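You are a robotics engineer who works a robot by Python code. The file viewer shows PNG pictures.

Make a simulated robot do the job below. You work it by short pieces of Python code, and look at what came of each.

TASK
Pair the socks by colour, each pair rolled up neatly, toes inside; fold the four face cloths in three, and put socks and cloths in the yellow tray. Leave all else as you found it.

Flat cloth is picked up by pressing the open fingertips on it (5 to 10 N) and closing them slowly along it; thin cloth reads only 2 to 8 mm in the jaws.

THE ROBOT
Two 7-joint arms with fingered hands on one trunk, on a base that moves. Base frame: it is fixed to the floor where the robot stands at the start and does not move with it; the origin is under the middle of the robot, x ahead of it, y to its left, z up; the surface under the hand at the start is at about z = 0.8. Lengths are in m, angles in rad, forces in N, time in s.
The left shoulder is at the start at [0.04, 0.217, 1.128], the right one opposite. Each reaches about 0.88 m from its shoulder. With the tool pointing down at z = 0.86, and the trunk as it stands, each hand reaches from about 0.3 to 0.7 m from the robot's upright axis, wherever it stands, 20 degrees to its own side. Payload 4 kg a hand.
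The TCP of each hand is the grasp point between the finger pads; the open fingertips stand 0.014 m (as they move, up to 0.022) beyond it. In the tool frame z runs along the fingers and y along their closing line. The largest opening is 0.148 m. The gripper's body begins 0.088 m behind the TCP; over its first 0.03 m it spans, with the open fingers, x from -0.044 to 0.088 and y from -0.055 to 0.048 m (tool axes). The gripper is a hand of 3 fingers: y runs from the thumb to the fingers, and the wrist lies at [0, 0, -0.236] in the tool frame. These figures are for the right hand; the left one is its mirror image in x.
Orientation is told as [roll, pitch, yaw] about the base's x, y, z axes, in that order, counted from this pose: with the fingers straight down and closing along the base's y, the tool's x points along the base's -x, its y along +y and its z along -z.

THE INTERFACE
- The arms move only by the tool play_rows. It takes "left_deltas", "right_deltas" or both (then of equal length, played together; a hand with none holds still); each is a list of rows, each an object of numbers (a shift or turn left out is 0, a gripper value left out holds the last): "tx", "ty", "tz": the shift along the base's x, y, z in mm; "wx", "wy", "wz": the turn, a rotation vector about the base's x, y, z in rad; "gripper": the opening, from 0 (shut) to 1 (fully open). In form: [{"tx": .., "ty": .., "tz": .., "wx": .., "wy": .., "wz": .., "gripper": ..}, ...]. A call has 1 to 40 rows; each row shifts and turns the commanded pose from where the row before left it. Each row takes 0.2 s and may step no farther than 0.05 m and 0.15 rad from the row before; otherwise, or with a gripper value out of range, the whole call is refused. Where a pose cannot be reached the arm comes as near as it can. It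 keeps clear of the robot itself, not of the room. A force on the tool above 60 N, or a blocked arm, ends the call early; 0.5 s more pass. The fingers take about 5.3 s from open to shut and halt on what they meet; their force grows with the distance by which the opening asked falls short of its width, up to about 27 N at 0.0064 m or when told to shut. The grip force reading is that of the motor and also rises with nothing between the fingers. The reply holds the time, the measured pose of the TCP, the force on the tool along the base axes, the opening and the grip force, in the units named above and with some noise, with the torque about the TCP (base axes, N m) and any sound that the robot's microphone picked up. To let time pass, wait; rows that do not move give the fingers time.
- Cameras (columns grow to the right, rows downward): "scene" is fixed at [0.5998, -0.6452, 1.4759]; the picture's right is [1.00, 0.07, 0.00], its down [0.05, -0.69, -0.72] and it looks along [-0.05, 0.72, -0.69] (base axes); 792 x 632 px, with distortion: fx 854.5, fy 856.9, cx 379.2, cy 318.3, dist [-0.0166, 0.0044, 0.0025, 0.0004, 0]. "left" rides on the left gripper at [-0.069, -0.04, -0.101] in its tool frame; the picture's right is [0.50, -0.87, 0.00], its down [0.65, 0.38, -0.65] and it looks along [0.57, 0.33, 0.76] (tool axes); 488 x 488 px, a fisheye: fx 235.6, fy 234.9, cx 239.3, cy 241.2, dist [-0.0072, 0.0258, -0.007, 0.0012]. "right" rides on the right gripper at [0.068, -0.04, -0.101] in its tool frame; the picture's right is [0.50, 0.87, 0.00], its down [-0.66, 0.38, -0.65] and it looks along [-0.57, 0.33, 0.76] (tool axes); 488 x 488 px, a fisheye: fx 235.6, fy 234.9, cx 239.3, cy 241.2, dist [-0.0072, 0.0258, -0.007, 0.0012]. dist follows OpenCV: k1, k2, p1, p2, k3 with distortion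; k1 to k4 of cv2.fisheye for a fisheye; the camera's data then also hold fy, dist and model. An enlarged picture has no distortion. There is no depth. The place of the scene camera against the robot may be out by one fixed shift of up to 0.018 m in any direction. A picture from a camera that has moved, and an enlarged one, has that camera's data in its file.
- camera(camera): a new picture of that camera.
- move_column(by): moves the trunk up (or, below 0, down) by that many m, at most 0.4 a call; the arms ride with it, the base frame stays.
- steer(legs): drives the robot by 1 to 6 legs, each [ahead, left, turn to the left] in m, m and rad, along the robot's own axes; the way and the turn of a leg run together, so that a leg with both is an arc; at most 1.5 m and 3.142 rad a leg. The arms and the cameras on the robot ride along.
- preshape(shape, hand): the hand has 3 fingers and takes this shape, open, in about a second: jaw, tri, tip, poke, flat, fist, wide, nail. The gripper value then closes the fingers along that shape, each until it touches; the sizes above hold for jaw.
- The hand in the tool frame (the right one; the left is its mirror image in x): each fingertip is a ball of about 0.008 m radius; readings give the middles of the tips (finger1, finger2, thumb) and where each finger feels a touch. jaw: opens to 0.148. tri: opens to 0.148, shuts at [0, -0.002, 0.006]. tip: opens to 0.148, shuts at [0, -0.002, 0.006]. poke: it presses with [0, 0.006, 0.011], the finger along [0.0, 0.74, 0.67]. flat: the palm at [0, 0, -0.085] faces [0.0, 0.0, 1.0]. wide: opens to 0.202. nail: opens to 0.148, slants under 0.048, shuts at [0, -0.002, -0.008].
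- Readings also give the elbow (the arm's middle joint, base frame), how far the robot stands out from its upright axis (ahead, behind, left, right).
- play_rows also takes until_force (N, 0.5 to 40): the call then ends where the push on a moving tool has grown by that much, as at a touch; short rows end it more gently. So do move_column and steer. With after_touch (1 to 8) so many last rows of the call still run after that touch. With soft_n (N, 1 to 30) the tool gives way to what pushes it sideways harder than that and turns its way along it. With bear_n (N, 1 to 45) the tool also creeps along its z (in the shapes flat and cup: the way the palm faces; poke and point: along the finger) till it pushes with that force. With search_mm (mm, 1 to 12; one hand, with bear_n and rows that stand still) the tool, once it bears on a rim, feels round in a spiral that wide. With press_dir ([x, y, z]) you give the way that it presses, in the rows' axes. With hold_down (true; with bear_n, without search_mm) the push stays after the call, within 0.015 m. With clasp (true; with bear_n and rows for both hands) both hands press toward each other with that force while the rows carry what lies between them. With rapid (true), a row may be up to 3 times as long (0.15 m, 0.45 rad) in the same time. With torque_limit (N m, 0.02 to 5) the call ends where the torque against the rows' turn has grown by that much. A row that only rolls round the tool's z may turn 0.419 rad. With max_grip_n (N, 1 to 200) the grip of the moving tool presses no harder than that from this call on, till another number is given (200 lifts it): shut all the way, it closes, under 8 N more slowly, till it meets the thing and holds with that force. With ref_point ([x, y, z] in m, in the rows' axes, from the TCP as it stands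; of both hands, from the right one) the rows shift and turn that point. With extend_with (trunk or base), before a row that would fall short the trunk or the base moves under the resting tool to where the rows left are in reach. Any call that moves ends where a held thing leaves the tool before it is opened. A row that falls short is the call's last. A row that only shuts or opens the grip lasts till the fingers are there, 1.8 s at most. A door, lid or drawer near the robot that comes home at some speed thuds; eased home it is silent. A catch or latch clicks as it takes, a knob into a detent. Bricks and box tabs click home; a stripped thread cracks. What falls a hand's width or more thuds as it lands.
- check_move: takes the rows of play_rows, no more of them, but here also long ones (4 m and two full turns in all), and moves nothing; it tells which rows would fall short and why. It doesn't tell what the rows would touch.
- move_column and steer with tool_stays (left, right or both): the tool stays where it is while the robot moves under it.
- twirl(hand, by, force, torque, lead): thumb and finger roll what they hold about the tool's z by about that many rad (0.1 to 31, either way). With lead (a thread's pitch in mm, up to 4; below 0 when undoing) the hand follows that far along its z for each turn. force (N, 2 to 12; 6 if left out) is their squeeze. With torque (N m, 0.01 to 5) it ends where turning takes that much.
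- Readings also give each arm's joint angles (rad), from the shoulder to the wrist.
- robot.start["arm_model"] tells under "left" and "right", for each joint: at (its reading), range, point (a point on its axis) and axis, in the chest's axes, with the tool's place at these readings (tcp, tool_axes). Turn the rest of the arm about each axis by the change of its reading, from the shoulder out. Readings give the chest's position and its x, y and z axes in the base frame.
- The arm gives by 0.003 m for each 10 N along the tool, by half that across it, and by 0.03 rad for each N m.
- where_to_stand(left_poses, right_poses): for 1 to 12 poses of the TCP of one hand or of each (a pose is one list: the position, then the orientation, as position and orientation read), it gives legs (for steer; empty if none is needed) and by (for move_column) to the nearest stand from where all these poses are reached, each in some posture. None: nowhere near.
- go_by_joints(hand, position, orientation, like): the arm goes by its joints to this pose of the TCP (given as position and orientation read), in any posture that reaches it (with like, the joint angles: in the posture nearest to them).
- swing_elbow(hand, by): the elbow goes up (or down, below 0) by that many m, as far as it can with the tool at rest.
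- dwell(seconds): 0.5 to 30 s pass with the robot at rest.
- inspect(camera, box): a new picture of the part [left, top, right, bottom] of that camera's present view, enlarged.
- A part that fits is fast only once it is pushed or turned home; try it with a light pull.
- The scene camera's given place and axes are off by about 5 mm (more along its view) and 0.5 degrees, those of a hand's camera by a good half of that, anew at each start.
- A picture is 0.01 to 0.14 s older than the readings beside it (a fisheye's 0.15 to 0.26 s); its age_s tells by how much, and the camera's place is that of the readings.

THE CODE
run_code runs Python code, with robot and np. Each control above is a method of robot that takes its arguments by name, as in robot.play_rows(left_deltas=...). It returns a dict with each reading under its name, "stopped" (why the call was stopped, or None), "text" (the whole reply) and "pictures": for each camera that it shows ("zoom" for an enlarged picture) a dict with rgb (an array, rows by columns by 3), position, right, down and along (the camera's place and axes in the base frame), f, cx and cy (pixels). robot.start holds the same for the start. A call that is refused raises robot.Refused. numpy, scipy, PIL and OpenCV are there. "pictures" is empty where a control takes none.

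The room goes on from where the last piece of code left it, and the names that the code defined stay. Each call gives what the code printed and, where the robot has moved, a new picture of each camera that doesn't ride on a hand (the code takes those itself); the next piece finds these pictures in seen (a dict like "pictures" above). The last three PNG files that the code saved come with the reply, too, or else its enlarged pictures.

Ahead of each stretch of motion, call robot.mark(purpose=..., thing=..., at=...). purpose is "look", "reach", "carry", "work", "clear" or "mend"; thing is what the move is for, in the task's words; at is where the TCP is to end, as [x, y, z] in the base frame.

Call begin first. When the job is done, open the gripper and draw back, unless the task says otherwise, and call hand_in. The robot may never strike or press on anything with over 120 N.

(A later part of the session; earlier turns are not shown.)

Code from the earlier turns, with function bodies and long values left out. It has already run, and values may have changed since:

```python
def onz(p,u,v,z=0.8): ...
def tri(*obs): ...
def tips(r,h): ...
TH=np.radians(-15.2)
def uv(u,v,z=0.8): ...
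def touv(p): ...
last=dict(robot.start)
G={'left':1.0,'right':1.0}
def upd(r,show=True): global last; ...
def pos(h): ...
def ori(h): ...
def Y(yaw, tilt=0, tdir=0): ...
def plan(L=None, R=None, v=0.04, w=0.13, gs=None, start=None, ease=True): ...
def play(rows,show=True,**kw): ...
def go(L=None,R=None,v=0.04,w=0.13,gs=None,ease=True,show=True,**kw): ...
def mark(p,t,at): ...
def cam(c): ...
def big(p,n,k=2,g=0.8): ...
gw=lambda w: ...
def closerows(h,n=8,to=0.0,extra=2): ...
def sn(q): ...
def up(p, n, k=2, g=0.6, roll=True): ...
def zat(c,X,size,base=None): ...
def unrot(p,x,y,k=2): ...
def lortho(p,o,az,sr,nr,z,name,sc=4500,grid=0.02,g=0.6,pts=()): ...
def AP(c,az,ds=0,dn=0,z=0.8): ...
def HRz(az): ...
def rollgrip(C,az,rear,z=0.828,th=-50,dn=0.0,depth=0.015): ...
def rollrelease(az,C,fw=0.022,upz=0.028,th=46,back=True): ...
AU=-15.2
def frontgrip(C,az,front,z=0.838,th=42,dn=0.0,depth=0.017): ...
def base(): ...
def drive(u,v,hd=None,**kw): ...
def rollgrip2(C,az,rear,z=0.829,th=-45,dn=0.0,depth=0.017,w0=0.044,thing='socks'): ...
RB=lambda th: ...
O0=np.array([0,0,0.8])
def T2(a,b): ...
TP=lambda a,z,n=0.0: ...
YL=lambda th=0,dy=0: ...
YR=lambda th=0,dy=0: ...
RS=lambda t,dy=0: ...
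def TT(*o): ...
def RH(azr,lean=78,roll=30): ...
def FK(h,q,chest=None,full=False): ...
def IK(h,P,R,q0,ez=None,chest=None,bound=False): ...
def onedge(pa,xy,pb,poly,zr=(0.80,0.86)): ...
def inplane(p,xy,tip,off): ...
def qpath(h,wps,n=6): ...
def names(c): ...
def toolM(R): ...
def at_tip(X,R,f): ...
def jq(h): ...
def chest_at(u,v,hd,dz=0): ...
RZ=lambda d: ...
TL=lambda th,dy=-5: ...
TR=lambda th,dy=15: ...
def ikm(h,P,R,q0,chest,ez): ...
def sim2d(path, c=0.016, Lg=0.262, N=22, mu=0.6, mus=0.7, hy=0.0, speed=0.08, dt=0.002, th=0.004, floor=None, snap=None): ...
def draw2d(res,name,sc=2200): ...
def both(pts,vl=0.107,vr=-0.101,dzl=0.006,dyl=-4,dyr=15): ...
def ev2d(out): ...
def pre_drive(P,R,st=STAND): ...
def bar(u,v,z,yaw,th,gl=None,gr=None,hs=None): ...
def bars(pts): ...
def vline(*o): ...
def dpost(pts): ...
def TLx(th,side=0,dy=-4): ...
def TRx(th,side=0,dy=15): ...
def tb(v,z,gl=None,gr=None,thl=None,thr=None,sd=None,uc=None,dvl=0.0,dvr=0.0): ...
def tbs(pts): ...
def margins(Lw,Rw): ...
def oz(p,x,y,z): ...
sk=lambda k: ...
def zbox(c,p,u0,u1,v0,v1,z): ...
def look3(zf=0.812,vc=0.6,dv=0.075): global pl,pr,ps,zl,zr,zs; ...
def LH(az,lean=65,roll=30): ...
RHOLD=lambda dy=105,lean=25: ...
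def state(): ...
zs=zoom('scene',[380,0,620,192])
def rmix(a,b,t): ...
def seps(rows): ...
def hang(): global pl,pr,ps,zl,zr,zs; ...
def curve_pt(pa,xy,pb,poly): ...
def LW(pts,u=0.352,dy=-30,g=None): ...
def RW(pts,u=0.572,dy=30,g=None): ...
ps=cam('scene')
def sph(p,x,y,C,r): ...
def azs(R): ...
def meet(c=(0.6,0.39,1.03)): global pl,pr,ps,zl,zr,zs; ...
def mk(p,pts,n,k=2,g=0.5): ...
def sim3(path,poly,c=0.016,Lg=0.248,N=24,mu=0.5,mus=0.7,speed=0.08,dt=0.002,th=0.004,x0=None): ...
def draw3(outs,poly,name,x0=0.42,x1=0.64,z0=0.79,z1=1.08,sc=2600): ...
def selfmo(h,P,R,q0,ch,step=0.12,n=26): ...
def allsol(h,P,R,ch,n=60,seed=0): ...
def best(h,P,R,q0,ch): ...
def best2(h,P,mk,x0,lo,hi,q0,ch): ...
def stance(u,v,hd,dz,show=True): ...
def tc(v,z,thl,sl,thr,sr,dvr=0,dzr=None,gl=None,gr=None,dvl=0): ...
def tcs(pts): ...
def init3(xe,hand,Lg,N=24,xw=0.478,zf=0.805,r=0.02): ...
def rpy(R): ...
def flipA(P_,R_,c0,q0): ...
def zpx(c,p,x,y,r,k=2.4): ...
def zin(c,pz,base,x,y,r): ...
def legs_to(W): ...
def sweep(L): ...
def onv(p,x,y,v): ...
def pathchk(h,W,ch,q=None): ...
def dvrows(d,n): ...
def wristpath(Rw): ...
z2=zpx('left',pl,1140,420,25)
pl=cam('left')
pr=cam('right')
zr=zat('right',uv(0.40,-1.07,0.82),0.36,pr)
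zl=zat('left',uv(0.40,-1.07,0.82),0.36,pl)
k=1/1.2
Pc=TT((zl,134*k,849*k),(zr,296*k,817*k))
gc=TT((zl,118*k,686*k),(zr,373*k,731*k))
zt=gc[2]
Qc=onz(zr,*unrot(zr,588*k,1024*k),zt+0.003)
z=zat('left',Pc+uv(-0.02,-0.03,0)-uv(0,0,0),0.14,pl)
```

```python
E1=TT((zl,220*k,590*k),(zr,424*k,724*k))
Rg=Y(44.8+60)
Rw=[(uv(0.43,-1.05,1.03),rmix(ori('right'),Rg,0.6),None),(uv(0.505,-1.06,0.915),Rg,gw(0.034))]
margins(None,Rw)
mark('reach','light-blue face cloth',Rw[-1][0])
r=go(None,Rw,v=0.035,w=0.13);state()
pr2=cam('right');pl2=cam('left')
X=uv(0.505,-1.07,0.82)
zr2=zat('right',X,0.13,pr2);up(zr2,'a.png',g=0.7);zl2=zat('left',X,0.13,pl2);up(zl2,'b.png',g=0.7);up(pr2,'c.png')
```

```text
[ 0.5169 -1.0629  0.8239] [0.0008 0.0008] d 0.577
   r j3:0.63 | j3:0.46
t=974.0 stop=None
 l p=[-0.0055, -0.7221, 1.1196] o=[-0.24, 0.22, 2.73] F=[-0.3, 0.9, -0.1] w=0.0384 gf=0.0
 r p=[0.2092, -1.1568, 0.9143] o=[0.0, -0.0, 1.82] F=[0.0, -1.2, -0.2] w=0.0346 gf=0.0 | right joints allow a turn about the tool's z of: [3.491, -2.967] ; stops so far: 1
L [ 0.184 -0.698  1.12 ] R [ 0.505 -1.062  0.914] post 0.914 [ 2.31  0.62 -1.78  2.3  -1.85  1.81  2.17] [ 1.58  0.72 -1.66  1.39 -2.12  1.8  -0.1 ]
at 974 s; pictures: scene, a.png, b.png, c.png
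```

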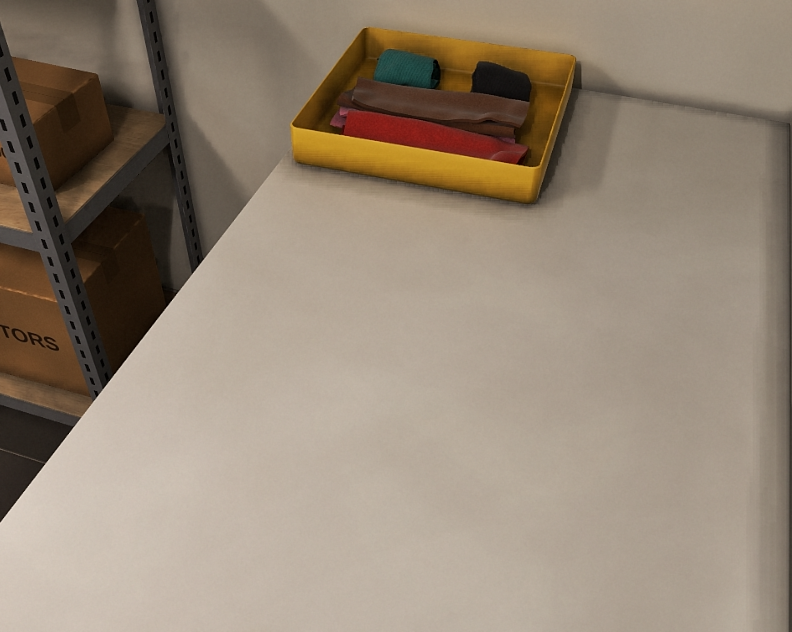

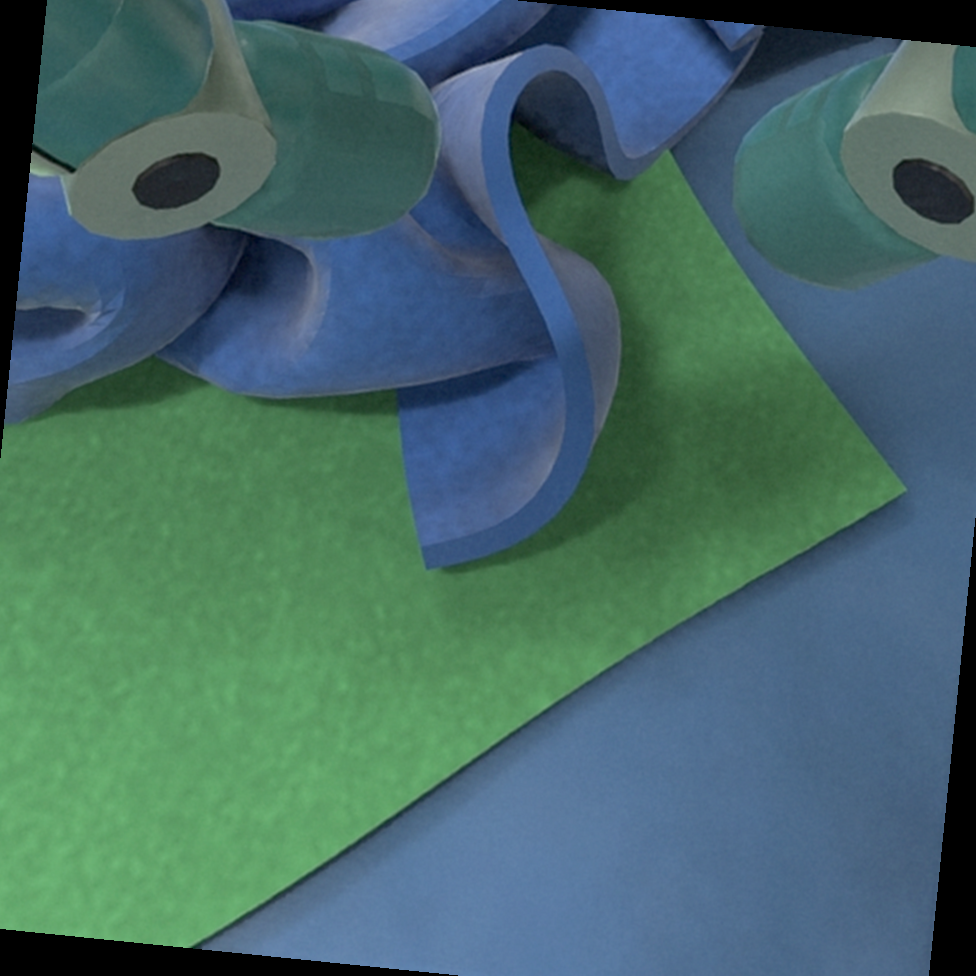

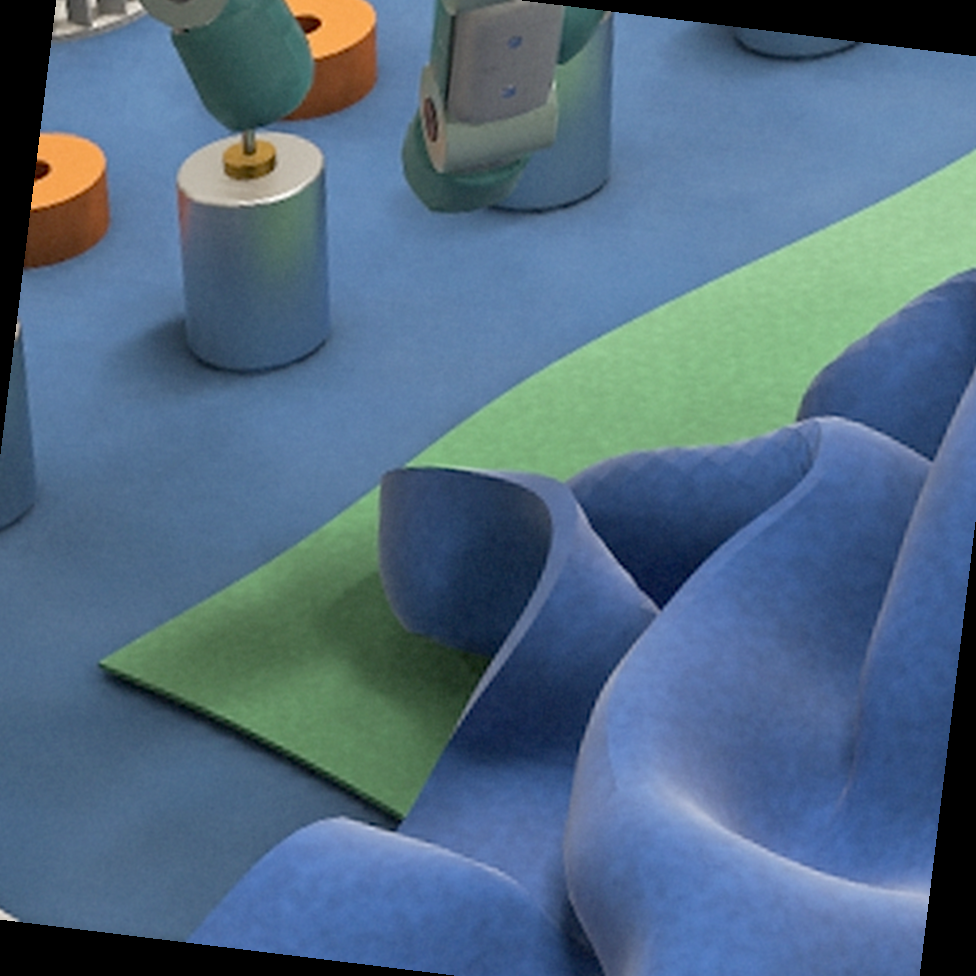

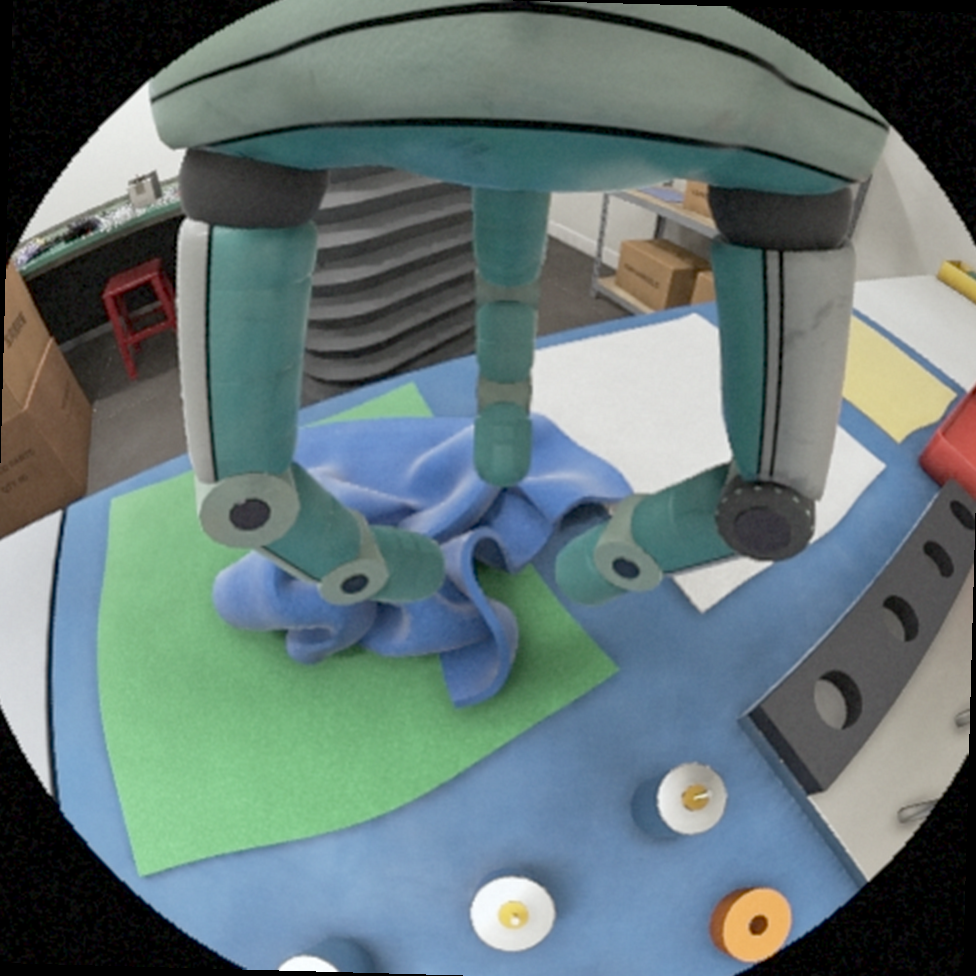

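```python
def edge3(pa,A,pb,Bp):
    Bp=np.array(Bp,float);s=np.linspace(0,len(Bp)-1,200);Bd=np.c_[np.interp(s,np.arange(len(Bp)),Bp[:,0]),np.interp(s,np.arange(len(Bp)),Bp[:,1])]
    for a in A:
        o=[tri((pa,*unrot(pa,*a)),(pb,*unrot(pb,*b))) for b in Bd];e=np.array([x[1][0] for x in o]);i=e.argmin();print(a,touv(o[i][0]).round(4),round(e[i],4),Bd[i].round())
edge3(zr2,[(540,510),(575,450),(577,390),(560,325),(530,265),(500,195),(497,120),(520,68),(570,62),(605,115)],zl2,[(381,510),(383,477),(405,467),(450,468),(500,474),(545,488),(563,515),(560,560),(535,610),(495,665),(460,725)])
print(touv(onz(zr2,*unrot(zr2,425,548),0.801)).round(4))
print([touv(t).round(4) for t in tips(last,'right')])
lortho(zr2,O0,AU,(0.45,0.56),(-1.115,-1.015),0.812,'a.png',sc=8000,grid=0.01,g=0.7,pts=tips(last,'right'))
```

```text
(540, 510) [ 0.521  -1.071   0.8187] 0.0 [400. 469.]
(575, 450) [ 0.5165 -1.0634  0.8233] 0.0 [385. 476.]
(577, 390) [ 0.5101 -1.0603  0.8288] 0.0 [397. 470.]
(560, 325) [ 0.5016 -1.0593  0.8335] 0.0001 [428. 468.]
(530, 265) [ 0.4787 -1.0535  0.8077] 0.0 [501. 656.]
(500, 195) [ 0.4801 -1.0602  0.8392] 0.0 [526. 482.]
(497, 120) [ 0.467  -1.0552  0.8395] 0.0 [562. 523.]
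(520, 68) [ 0.4646 -1.0501  0.8484] 0.0 [551. 497.]
(570, 62) [ 0.4572 -1.0369  0.8336] 0.0 [523. 626.]
(605, 115) [ 0.4801 -1.0426  0.8514] 0.0 [446. 468.]
[ 0.5138 -1.0873  0.801 ]
[array([ 0.5043, -1.0872,  0.9088]), array([ 0.4824, -1.0486,  0.9085]), array([ 0.5266, -1.049 ,  0.9083])]
at 974 s; pictures: a.png
```

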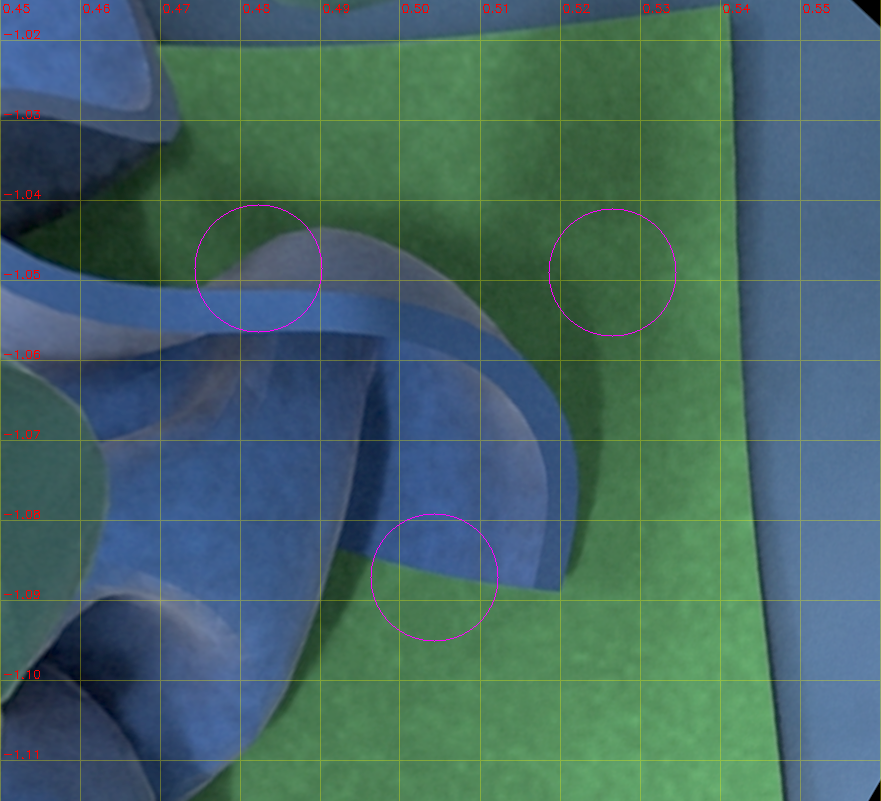

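```python
Rw=[(uv(0.507,-1.058,0.855),Y(44.8+57),gw(0.028)),(uv(0.507,-1.058,0.822),Y(44.8+57),gw(0.028))]
mark('reach','light-blue face cloth',Rw[-1][0])
rows=plan(None,Rw,v=[0.022,0.011],w=0.1)
g0=G['right'];G['right']=gw(0.028);rows['right_deltas']+=closerows('right',5,extra=3);G['right']=g0
r=play(rows);state()
pr2=cam('right');pl2=cam('left')
zr2=zat('right',X,0.13,pr2);up(zr2,'a.png',g=0.7);zl2=zat('left',X,0.16,pl2);up(zl2,'b.png',g=0.7)
```

```text
t=978.5 stop=None
 l p=[-0.0056, -0.722, 1.1196] o=[-0.24, 0.22, 2.73] F=[-0.4, 1.1, -0.6] w=0.0384 gf=0.1
 r p=[0.2117, -1.1533, 0.8225] o=[0.0, -0.0, 1.78] F=[0.1, -0.9, 0.3] w=0.0167 gf=27.0 | right joints allow a turn about the tool's z of: [3.316, -2.967] ; stops so far: 1
L [ 0.184 -0.698  1.12 ] R [ 0.507 -1.057  0.822] post 0.914 [ 2.31  0.62 -1.78  2.3  -1.85  1.81  2.17] [ 1.39  0.68 -1.63  1.31 -2.15  1.63 -0.  ]
at 979 s; pictures: scene, a.png, b.png
```

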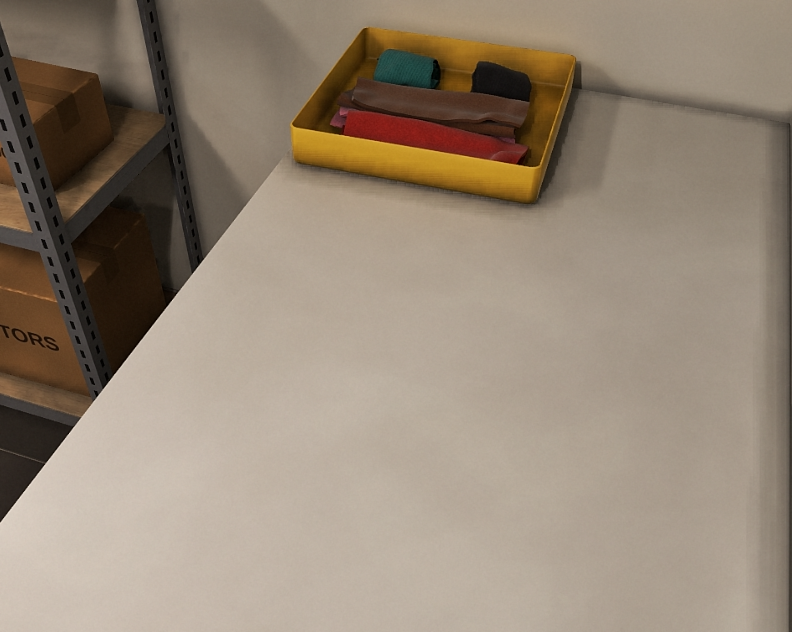

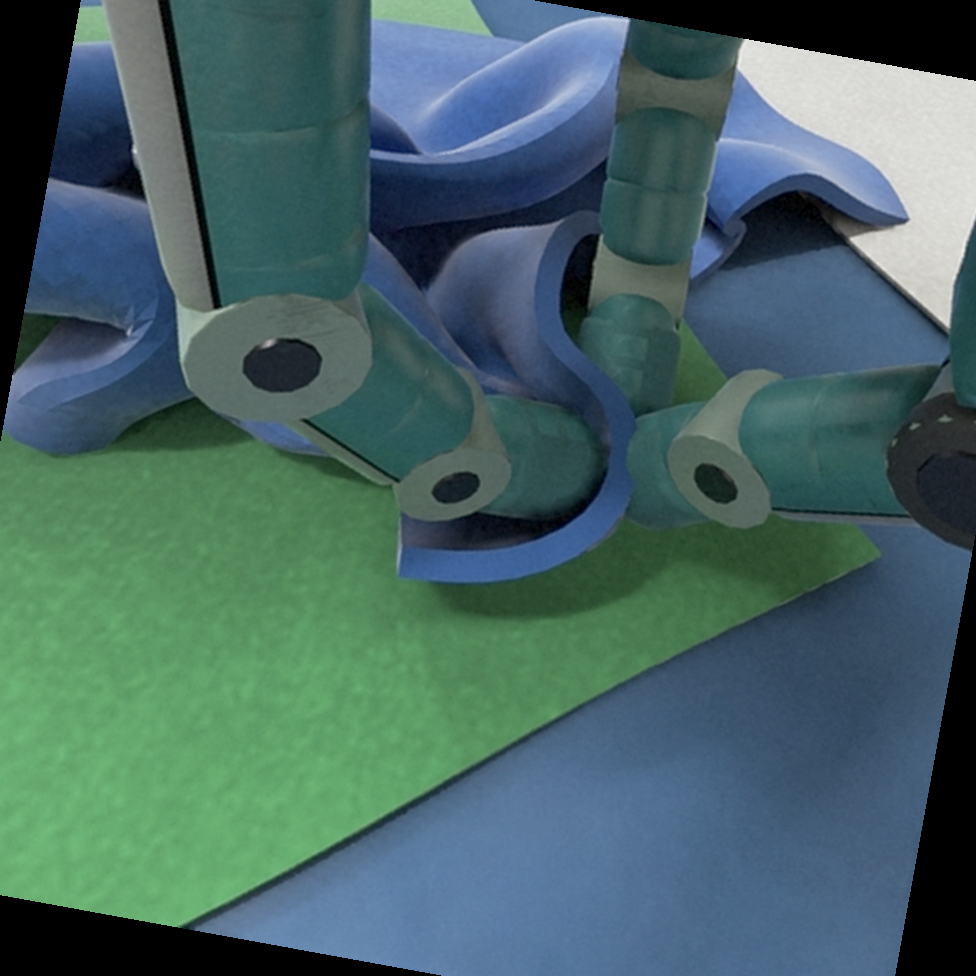

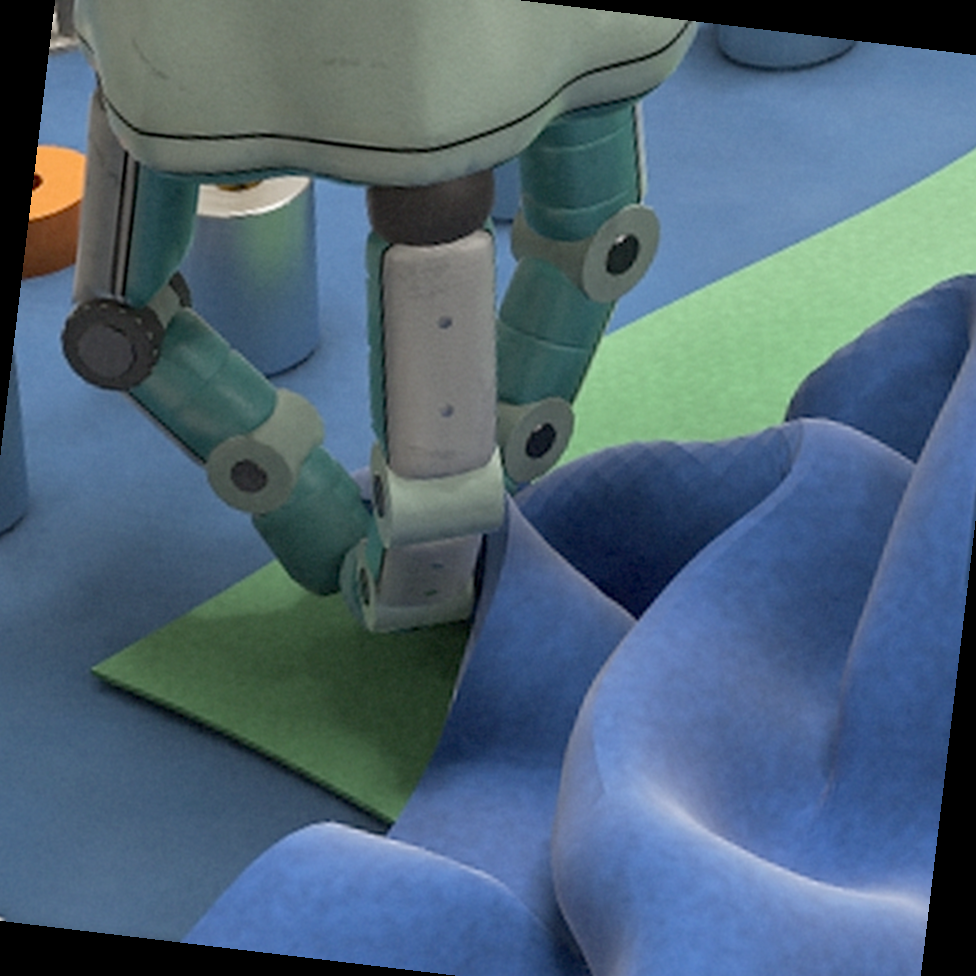

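```python
Rh=Y(44.8+57,12,AU+180)
Rw=[(uv(0.495,-1.058,0.87),Y(44.8+57),None),(uv(0.445,-1.055,1.0),Y(44.8+57,5,AU+180),None),(uv(0.41,-1.05,1.21),Rh,None)]
margins(None,Rw)
mark('carry','light-blue face cloth',Rw[-1][0])
r=go(None,Rw,v=[0.014,0.022,0.028],w=0.1);state()
pr2=cam('right');pl2=cam('left')
up(zat('right',pos('right')-[0,0,0.2],0.35,pr2),'a.png',g=0.7);up(pl2,'b.png',g=0.7,k=2.4)
lortho(pr2,O0,AU,(0.24,0.72),(-1.32,-0.84),0.797,'c.png',sc=2000,grid=0.02,g=0.8)
```

```text
r j3:0.45 | j3:0.59 | j1:0.66
t=983.0 stop=None
 l p=[-0.0053, -0.7222, 1.1194] o=[-0.24, 0.22, 2.73] F=[-0.6, 0.7, -0.3] w=0.0384 gf=0.2
 r p=[0.1206, -1.1207, 1.2101] o=[-0.19, 0.09, 1.77] F=[0.6, -1.5, -0.2] w=0.0165 gf=26.8 | right joints allow a turn about the tool's z of: [3.316, -2.967] ; stops so far: 1
L [ 0.184 -0.698  1.119] R [ 0.41 -1.05  1.21] post 0.914 [ 2.31  0.62 -1.78  2.3  -1.85  1.81  2.17] [ 2.21  0.74 -1.65  1.68 -2.08  2.27 -0.02]
at 985 s; pictures: scene, a.png, b.png, c.png
```

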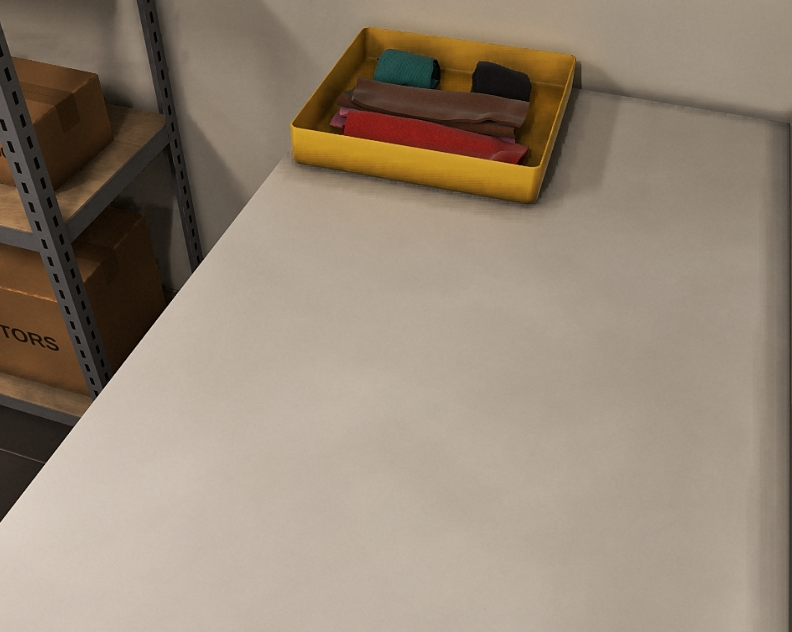

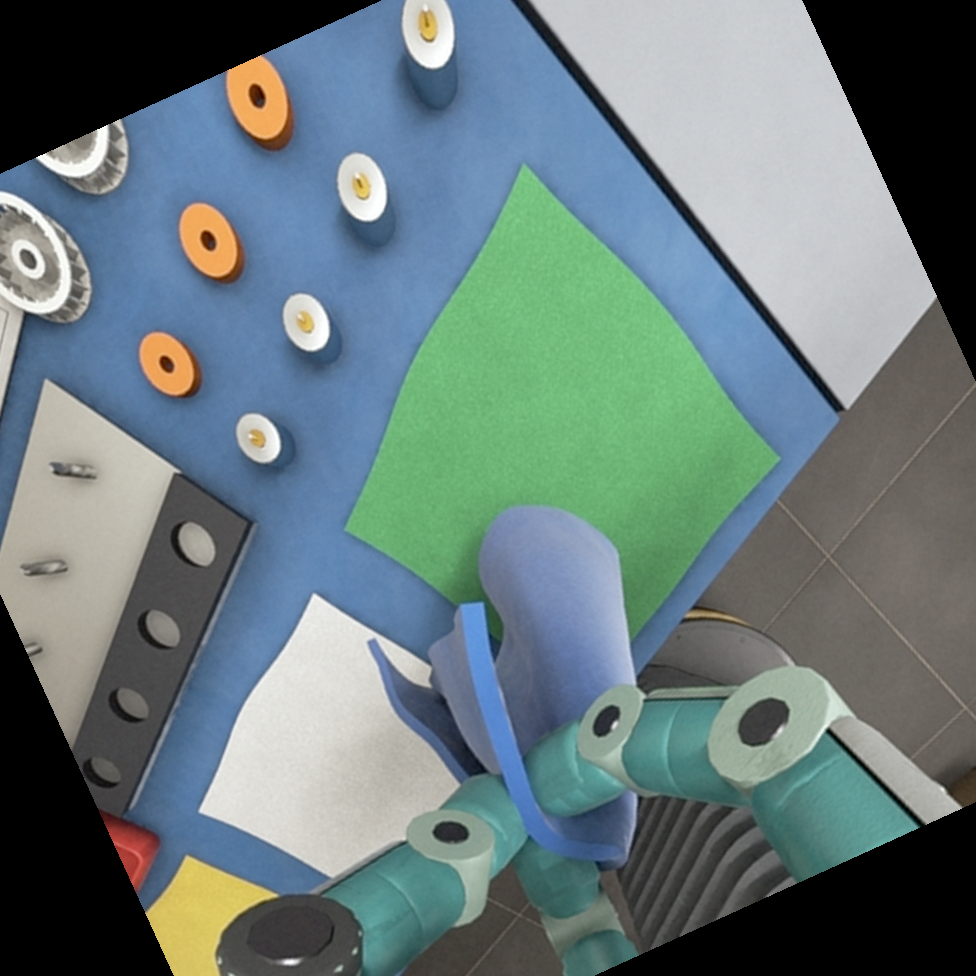

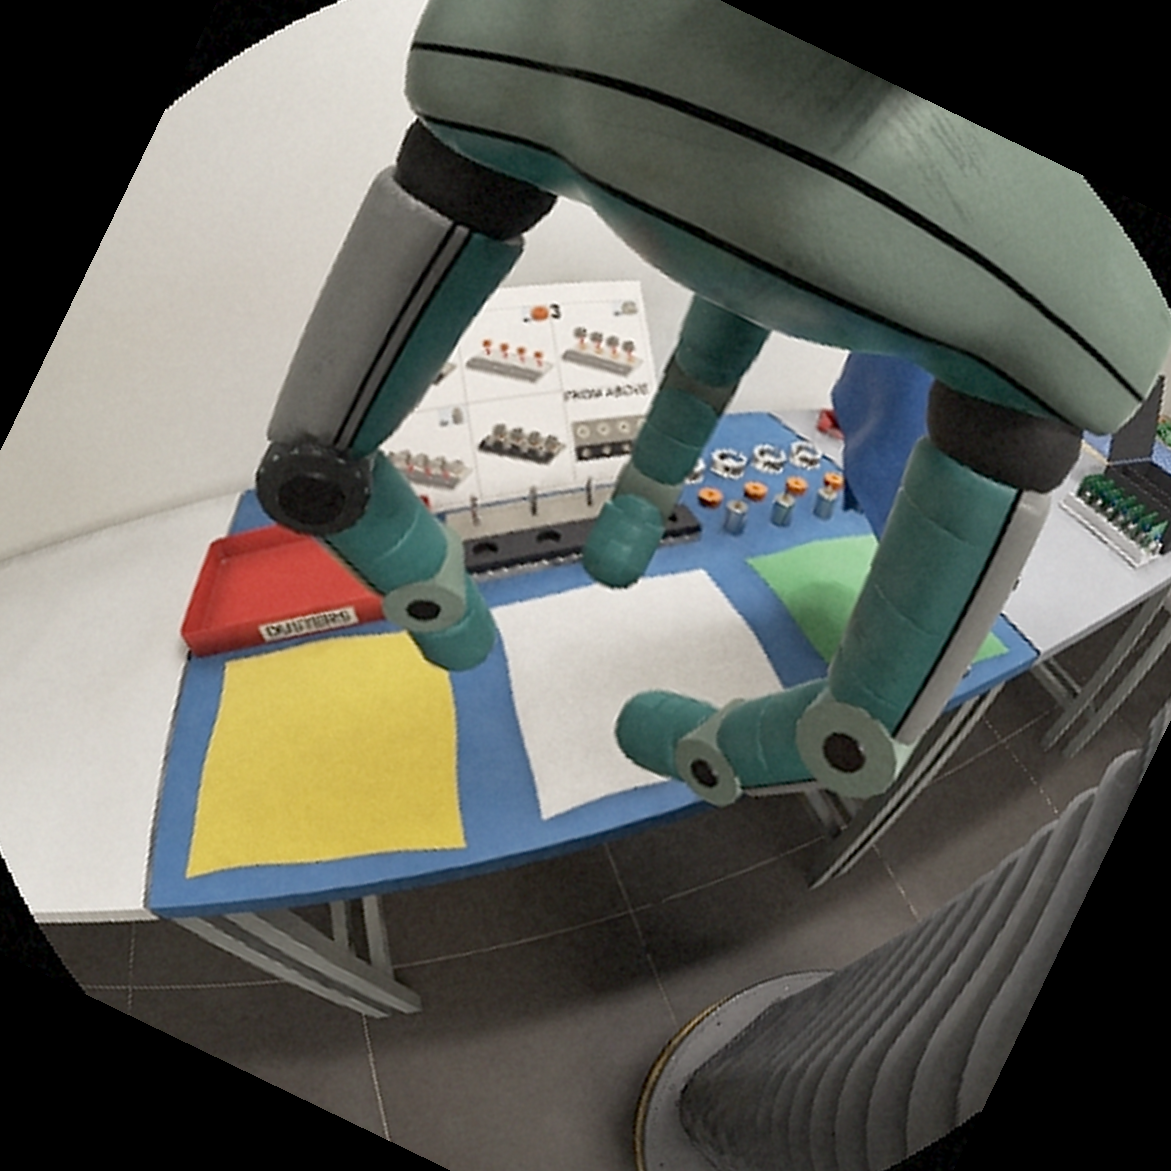

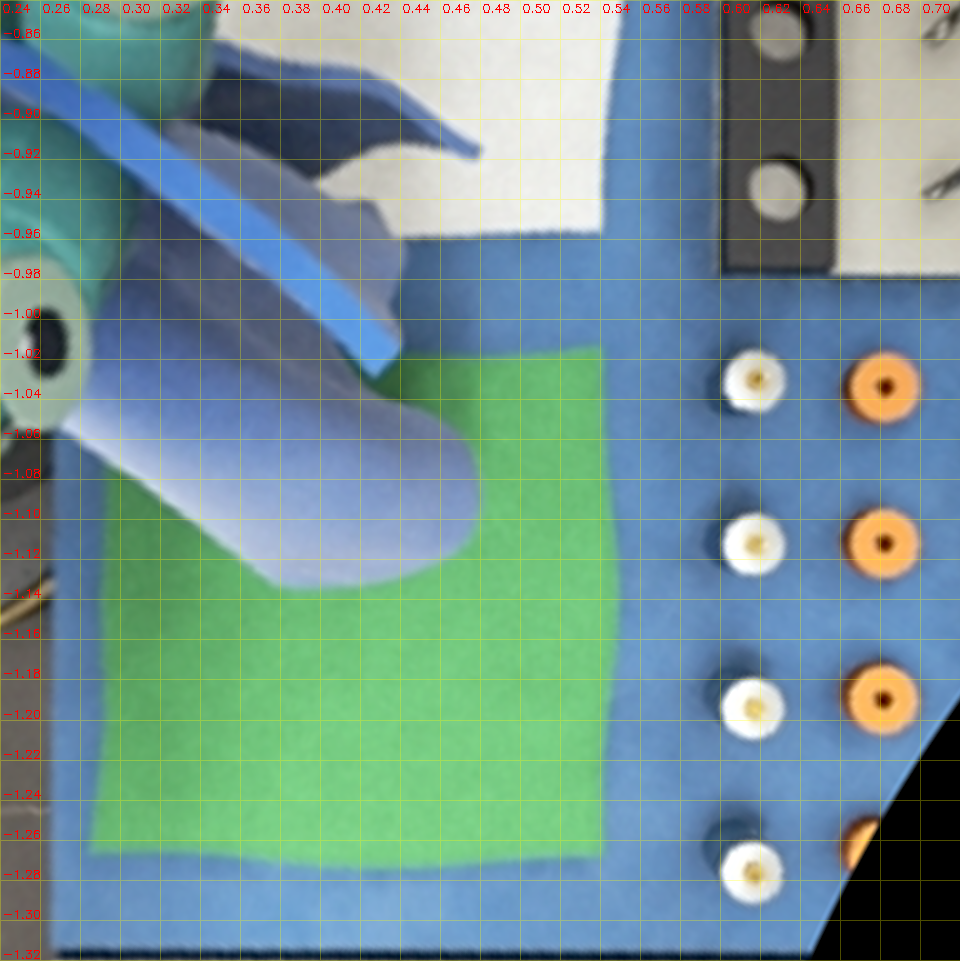

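```python
L=legs_to([(-0.075,-0.22,62)]);sw=sweep(L);print(sw[::3].round(3))
mark('carry','light-blue face cloth',uv(0.375,0.095,1.21))
r=upd(robot.steer(legs=L));print('base',touv([*base()[:2],0]),np.degrees(base()[2]-TH));state()
robot.dwell(seconds=0.6)
c=touv(pos('right'));meet((c[0],c[1],1.03));up(pl,'b.png',g=0.6)
```

```text
[[ 0.88  -0.117 -0.931]
 [ 0.762 -0.076 -0.824]
 [ 0.643 -0.047 -0.712]
 [ 0.529 -0.032 -0.598]
 [ 0.421 -0.029 -0.484]
 [ 0.322 -0.04  -0.369]
 [ 0.23  -0.064 -0.257]]
t=990.8 stop=None
 l p=[0.0036, 0.1978, 1.1197] o=[-0.24, 0.22, -2.77] F=[-0.1, 0.0, 0.2] w=0.0384 gf=0.0
 r p=[0.3733, 0.0027, 1.2101] o=[-0.19, 0.1, 2.55] F=[2.3, -0.3, 0.2] w=0.0153 gf=27.3 | stops so far: 1
base [-0.0875 -0.2248  0.    ] 63.271159011476065
L [-0.048  0.192  1.12 ] R [0.36 0.1  1.21] post 0.201 [ 2.31  0.62 -1.78  2.3  -1.85  1.81  2.17] [ 2.21  0.74 -1.64  1.69 -2.08  2.27 -0.02]
L [-0.048  0.192  1.12 ] R [0.36 0.1  1.21] post 0.201 [ 2.31  0.62 -1.78  2.3  -1.85  1.81  2.17] [ 2.21  0.74 -1.64  1.69 -2.08  2.27 -0.02]
at 998 s; pictures: scene, a.png, c.png, b.png
```

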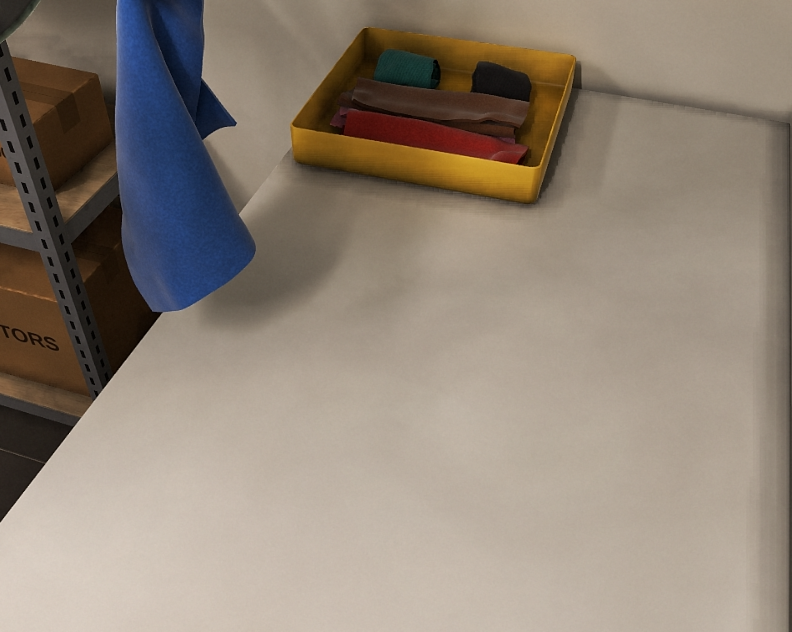

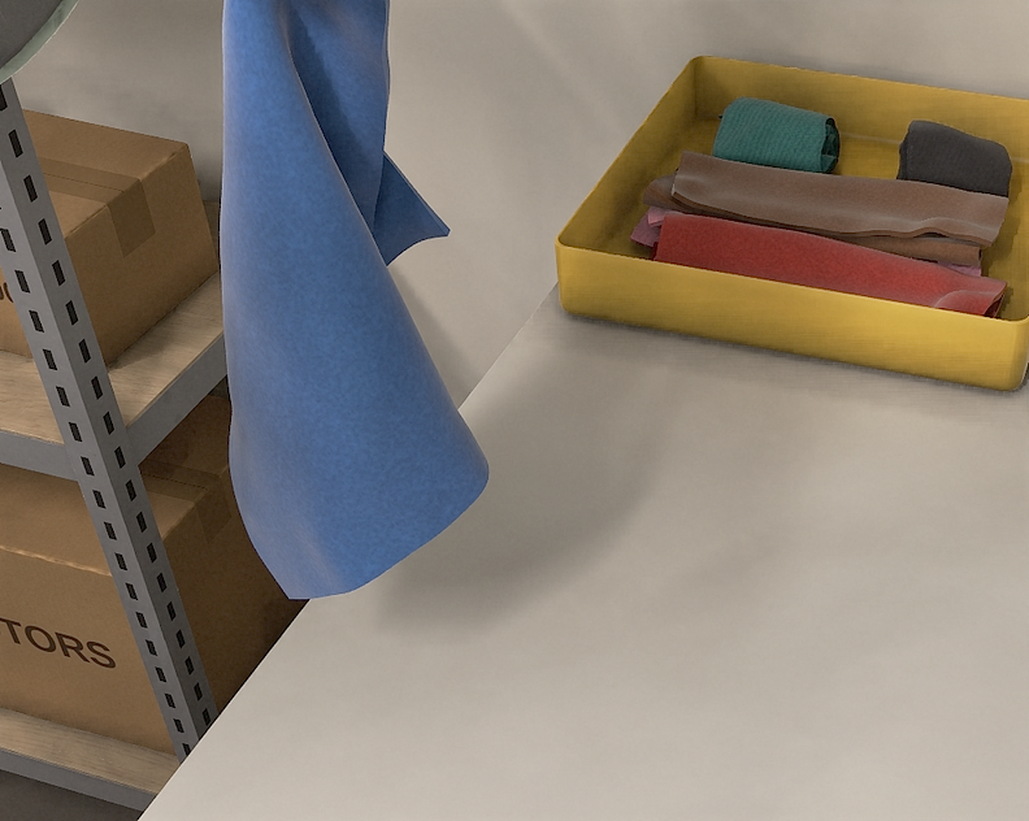

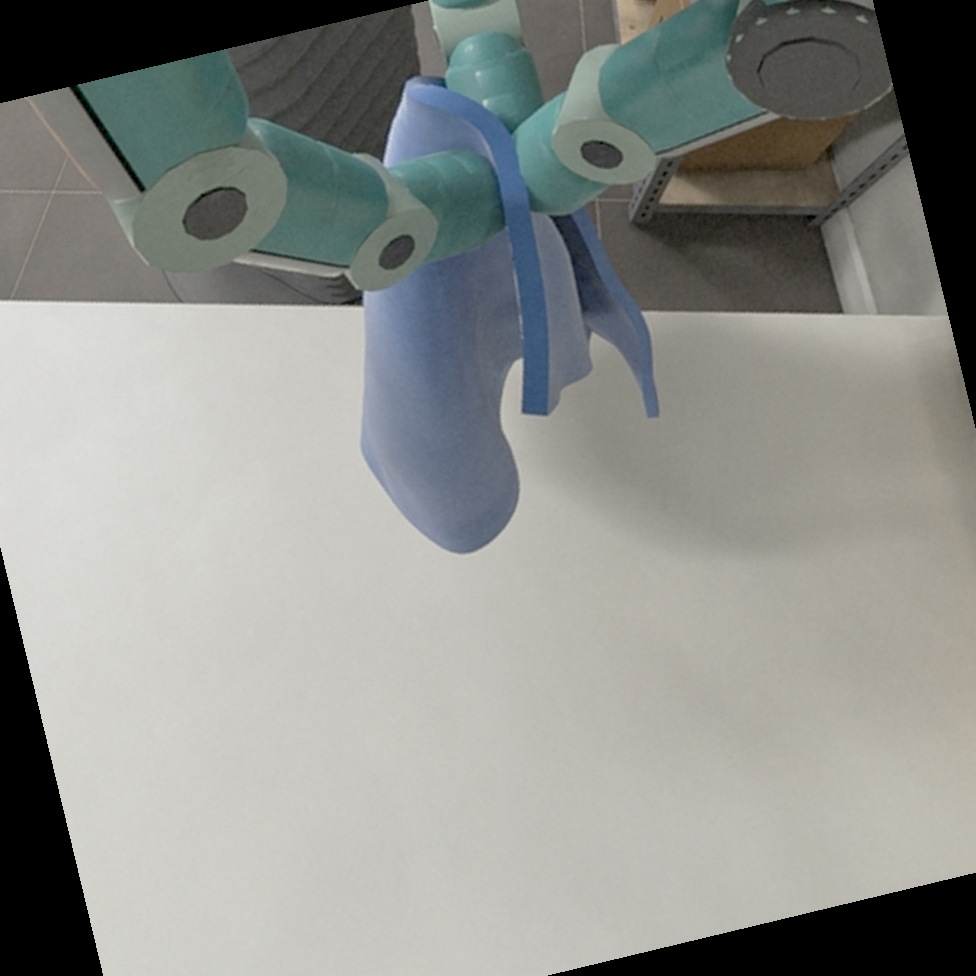

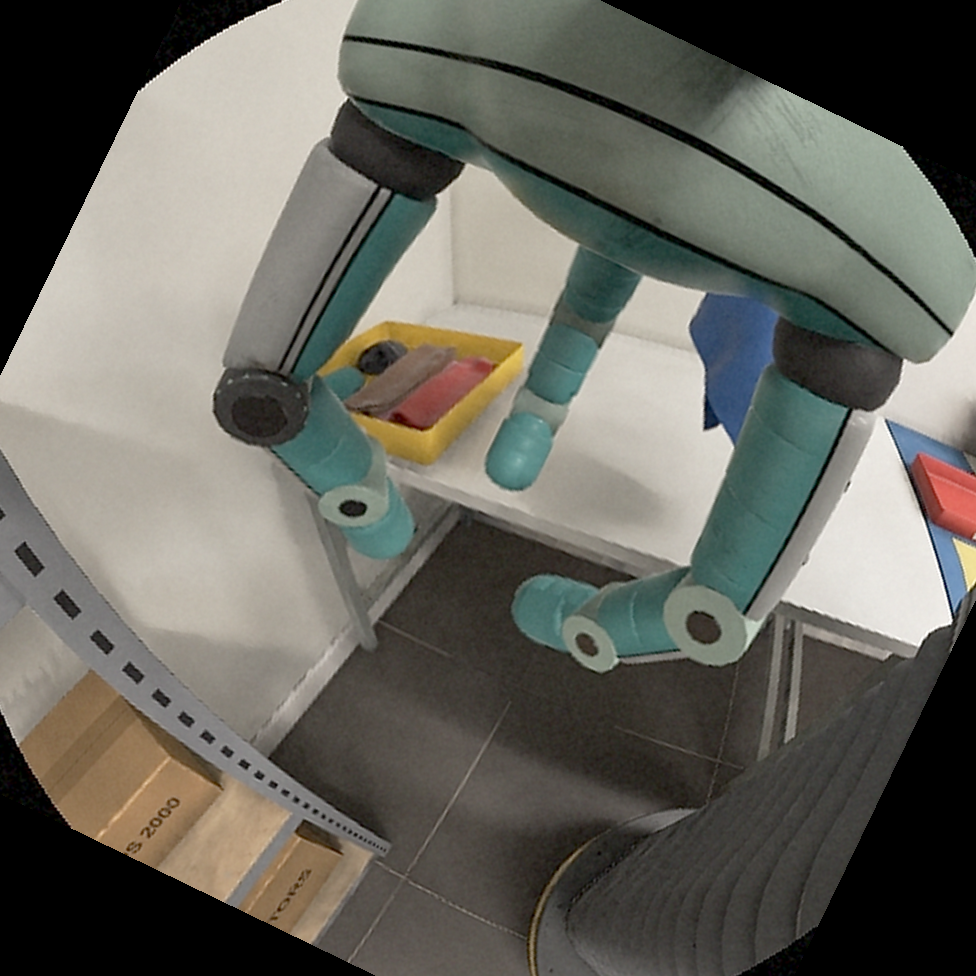

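```python
Pc=TT((zs,449/1.3,234/1.3),(zr,652,417));print(np.linalg.norm(Pc-pos('right')))
z=zpx('left',pl,735,370,48,k=2);up(z,'a.png',g=0.5)
mk(z,[Pc],'a.png')
TT((zs,487/1.3,478/1.3),(zr,465,553))
TT((zs,289/1.3,598/1.3),(zr,362,447))
zt_=zat('left',uv(0.45,0.55,0.83),0.5,pl);up(zt_,'b.png')
zs2=zat('scene',uv(0.47,0.6,0.83),0.36,ps);big(zs2,'c.png',1.3,0.7)
```

```text
[0.3862 0.162  1.0523] [0.0005 0.0005] d 0.441
0.1715047728516911
[0.4321 0.0887 0.962 ] [0.002 0.002] d 0.516
[0.3701 0.0197 0.9223] [0.0199 0.0199] d 0.494
at 998 s; pictures: a.png, b.png, c.png
```

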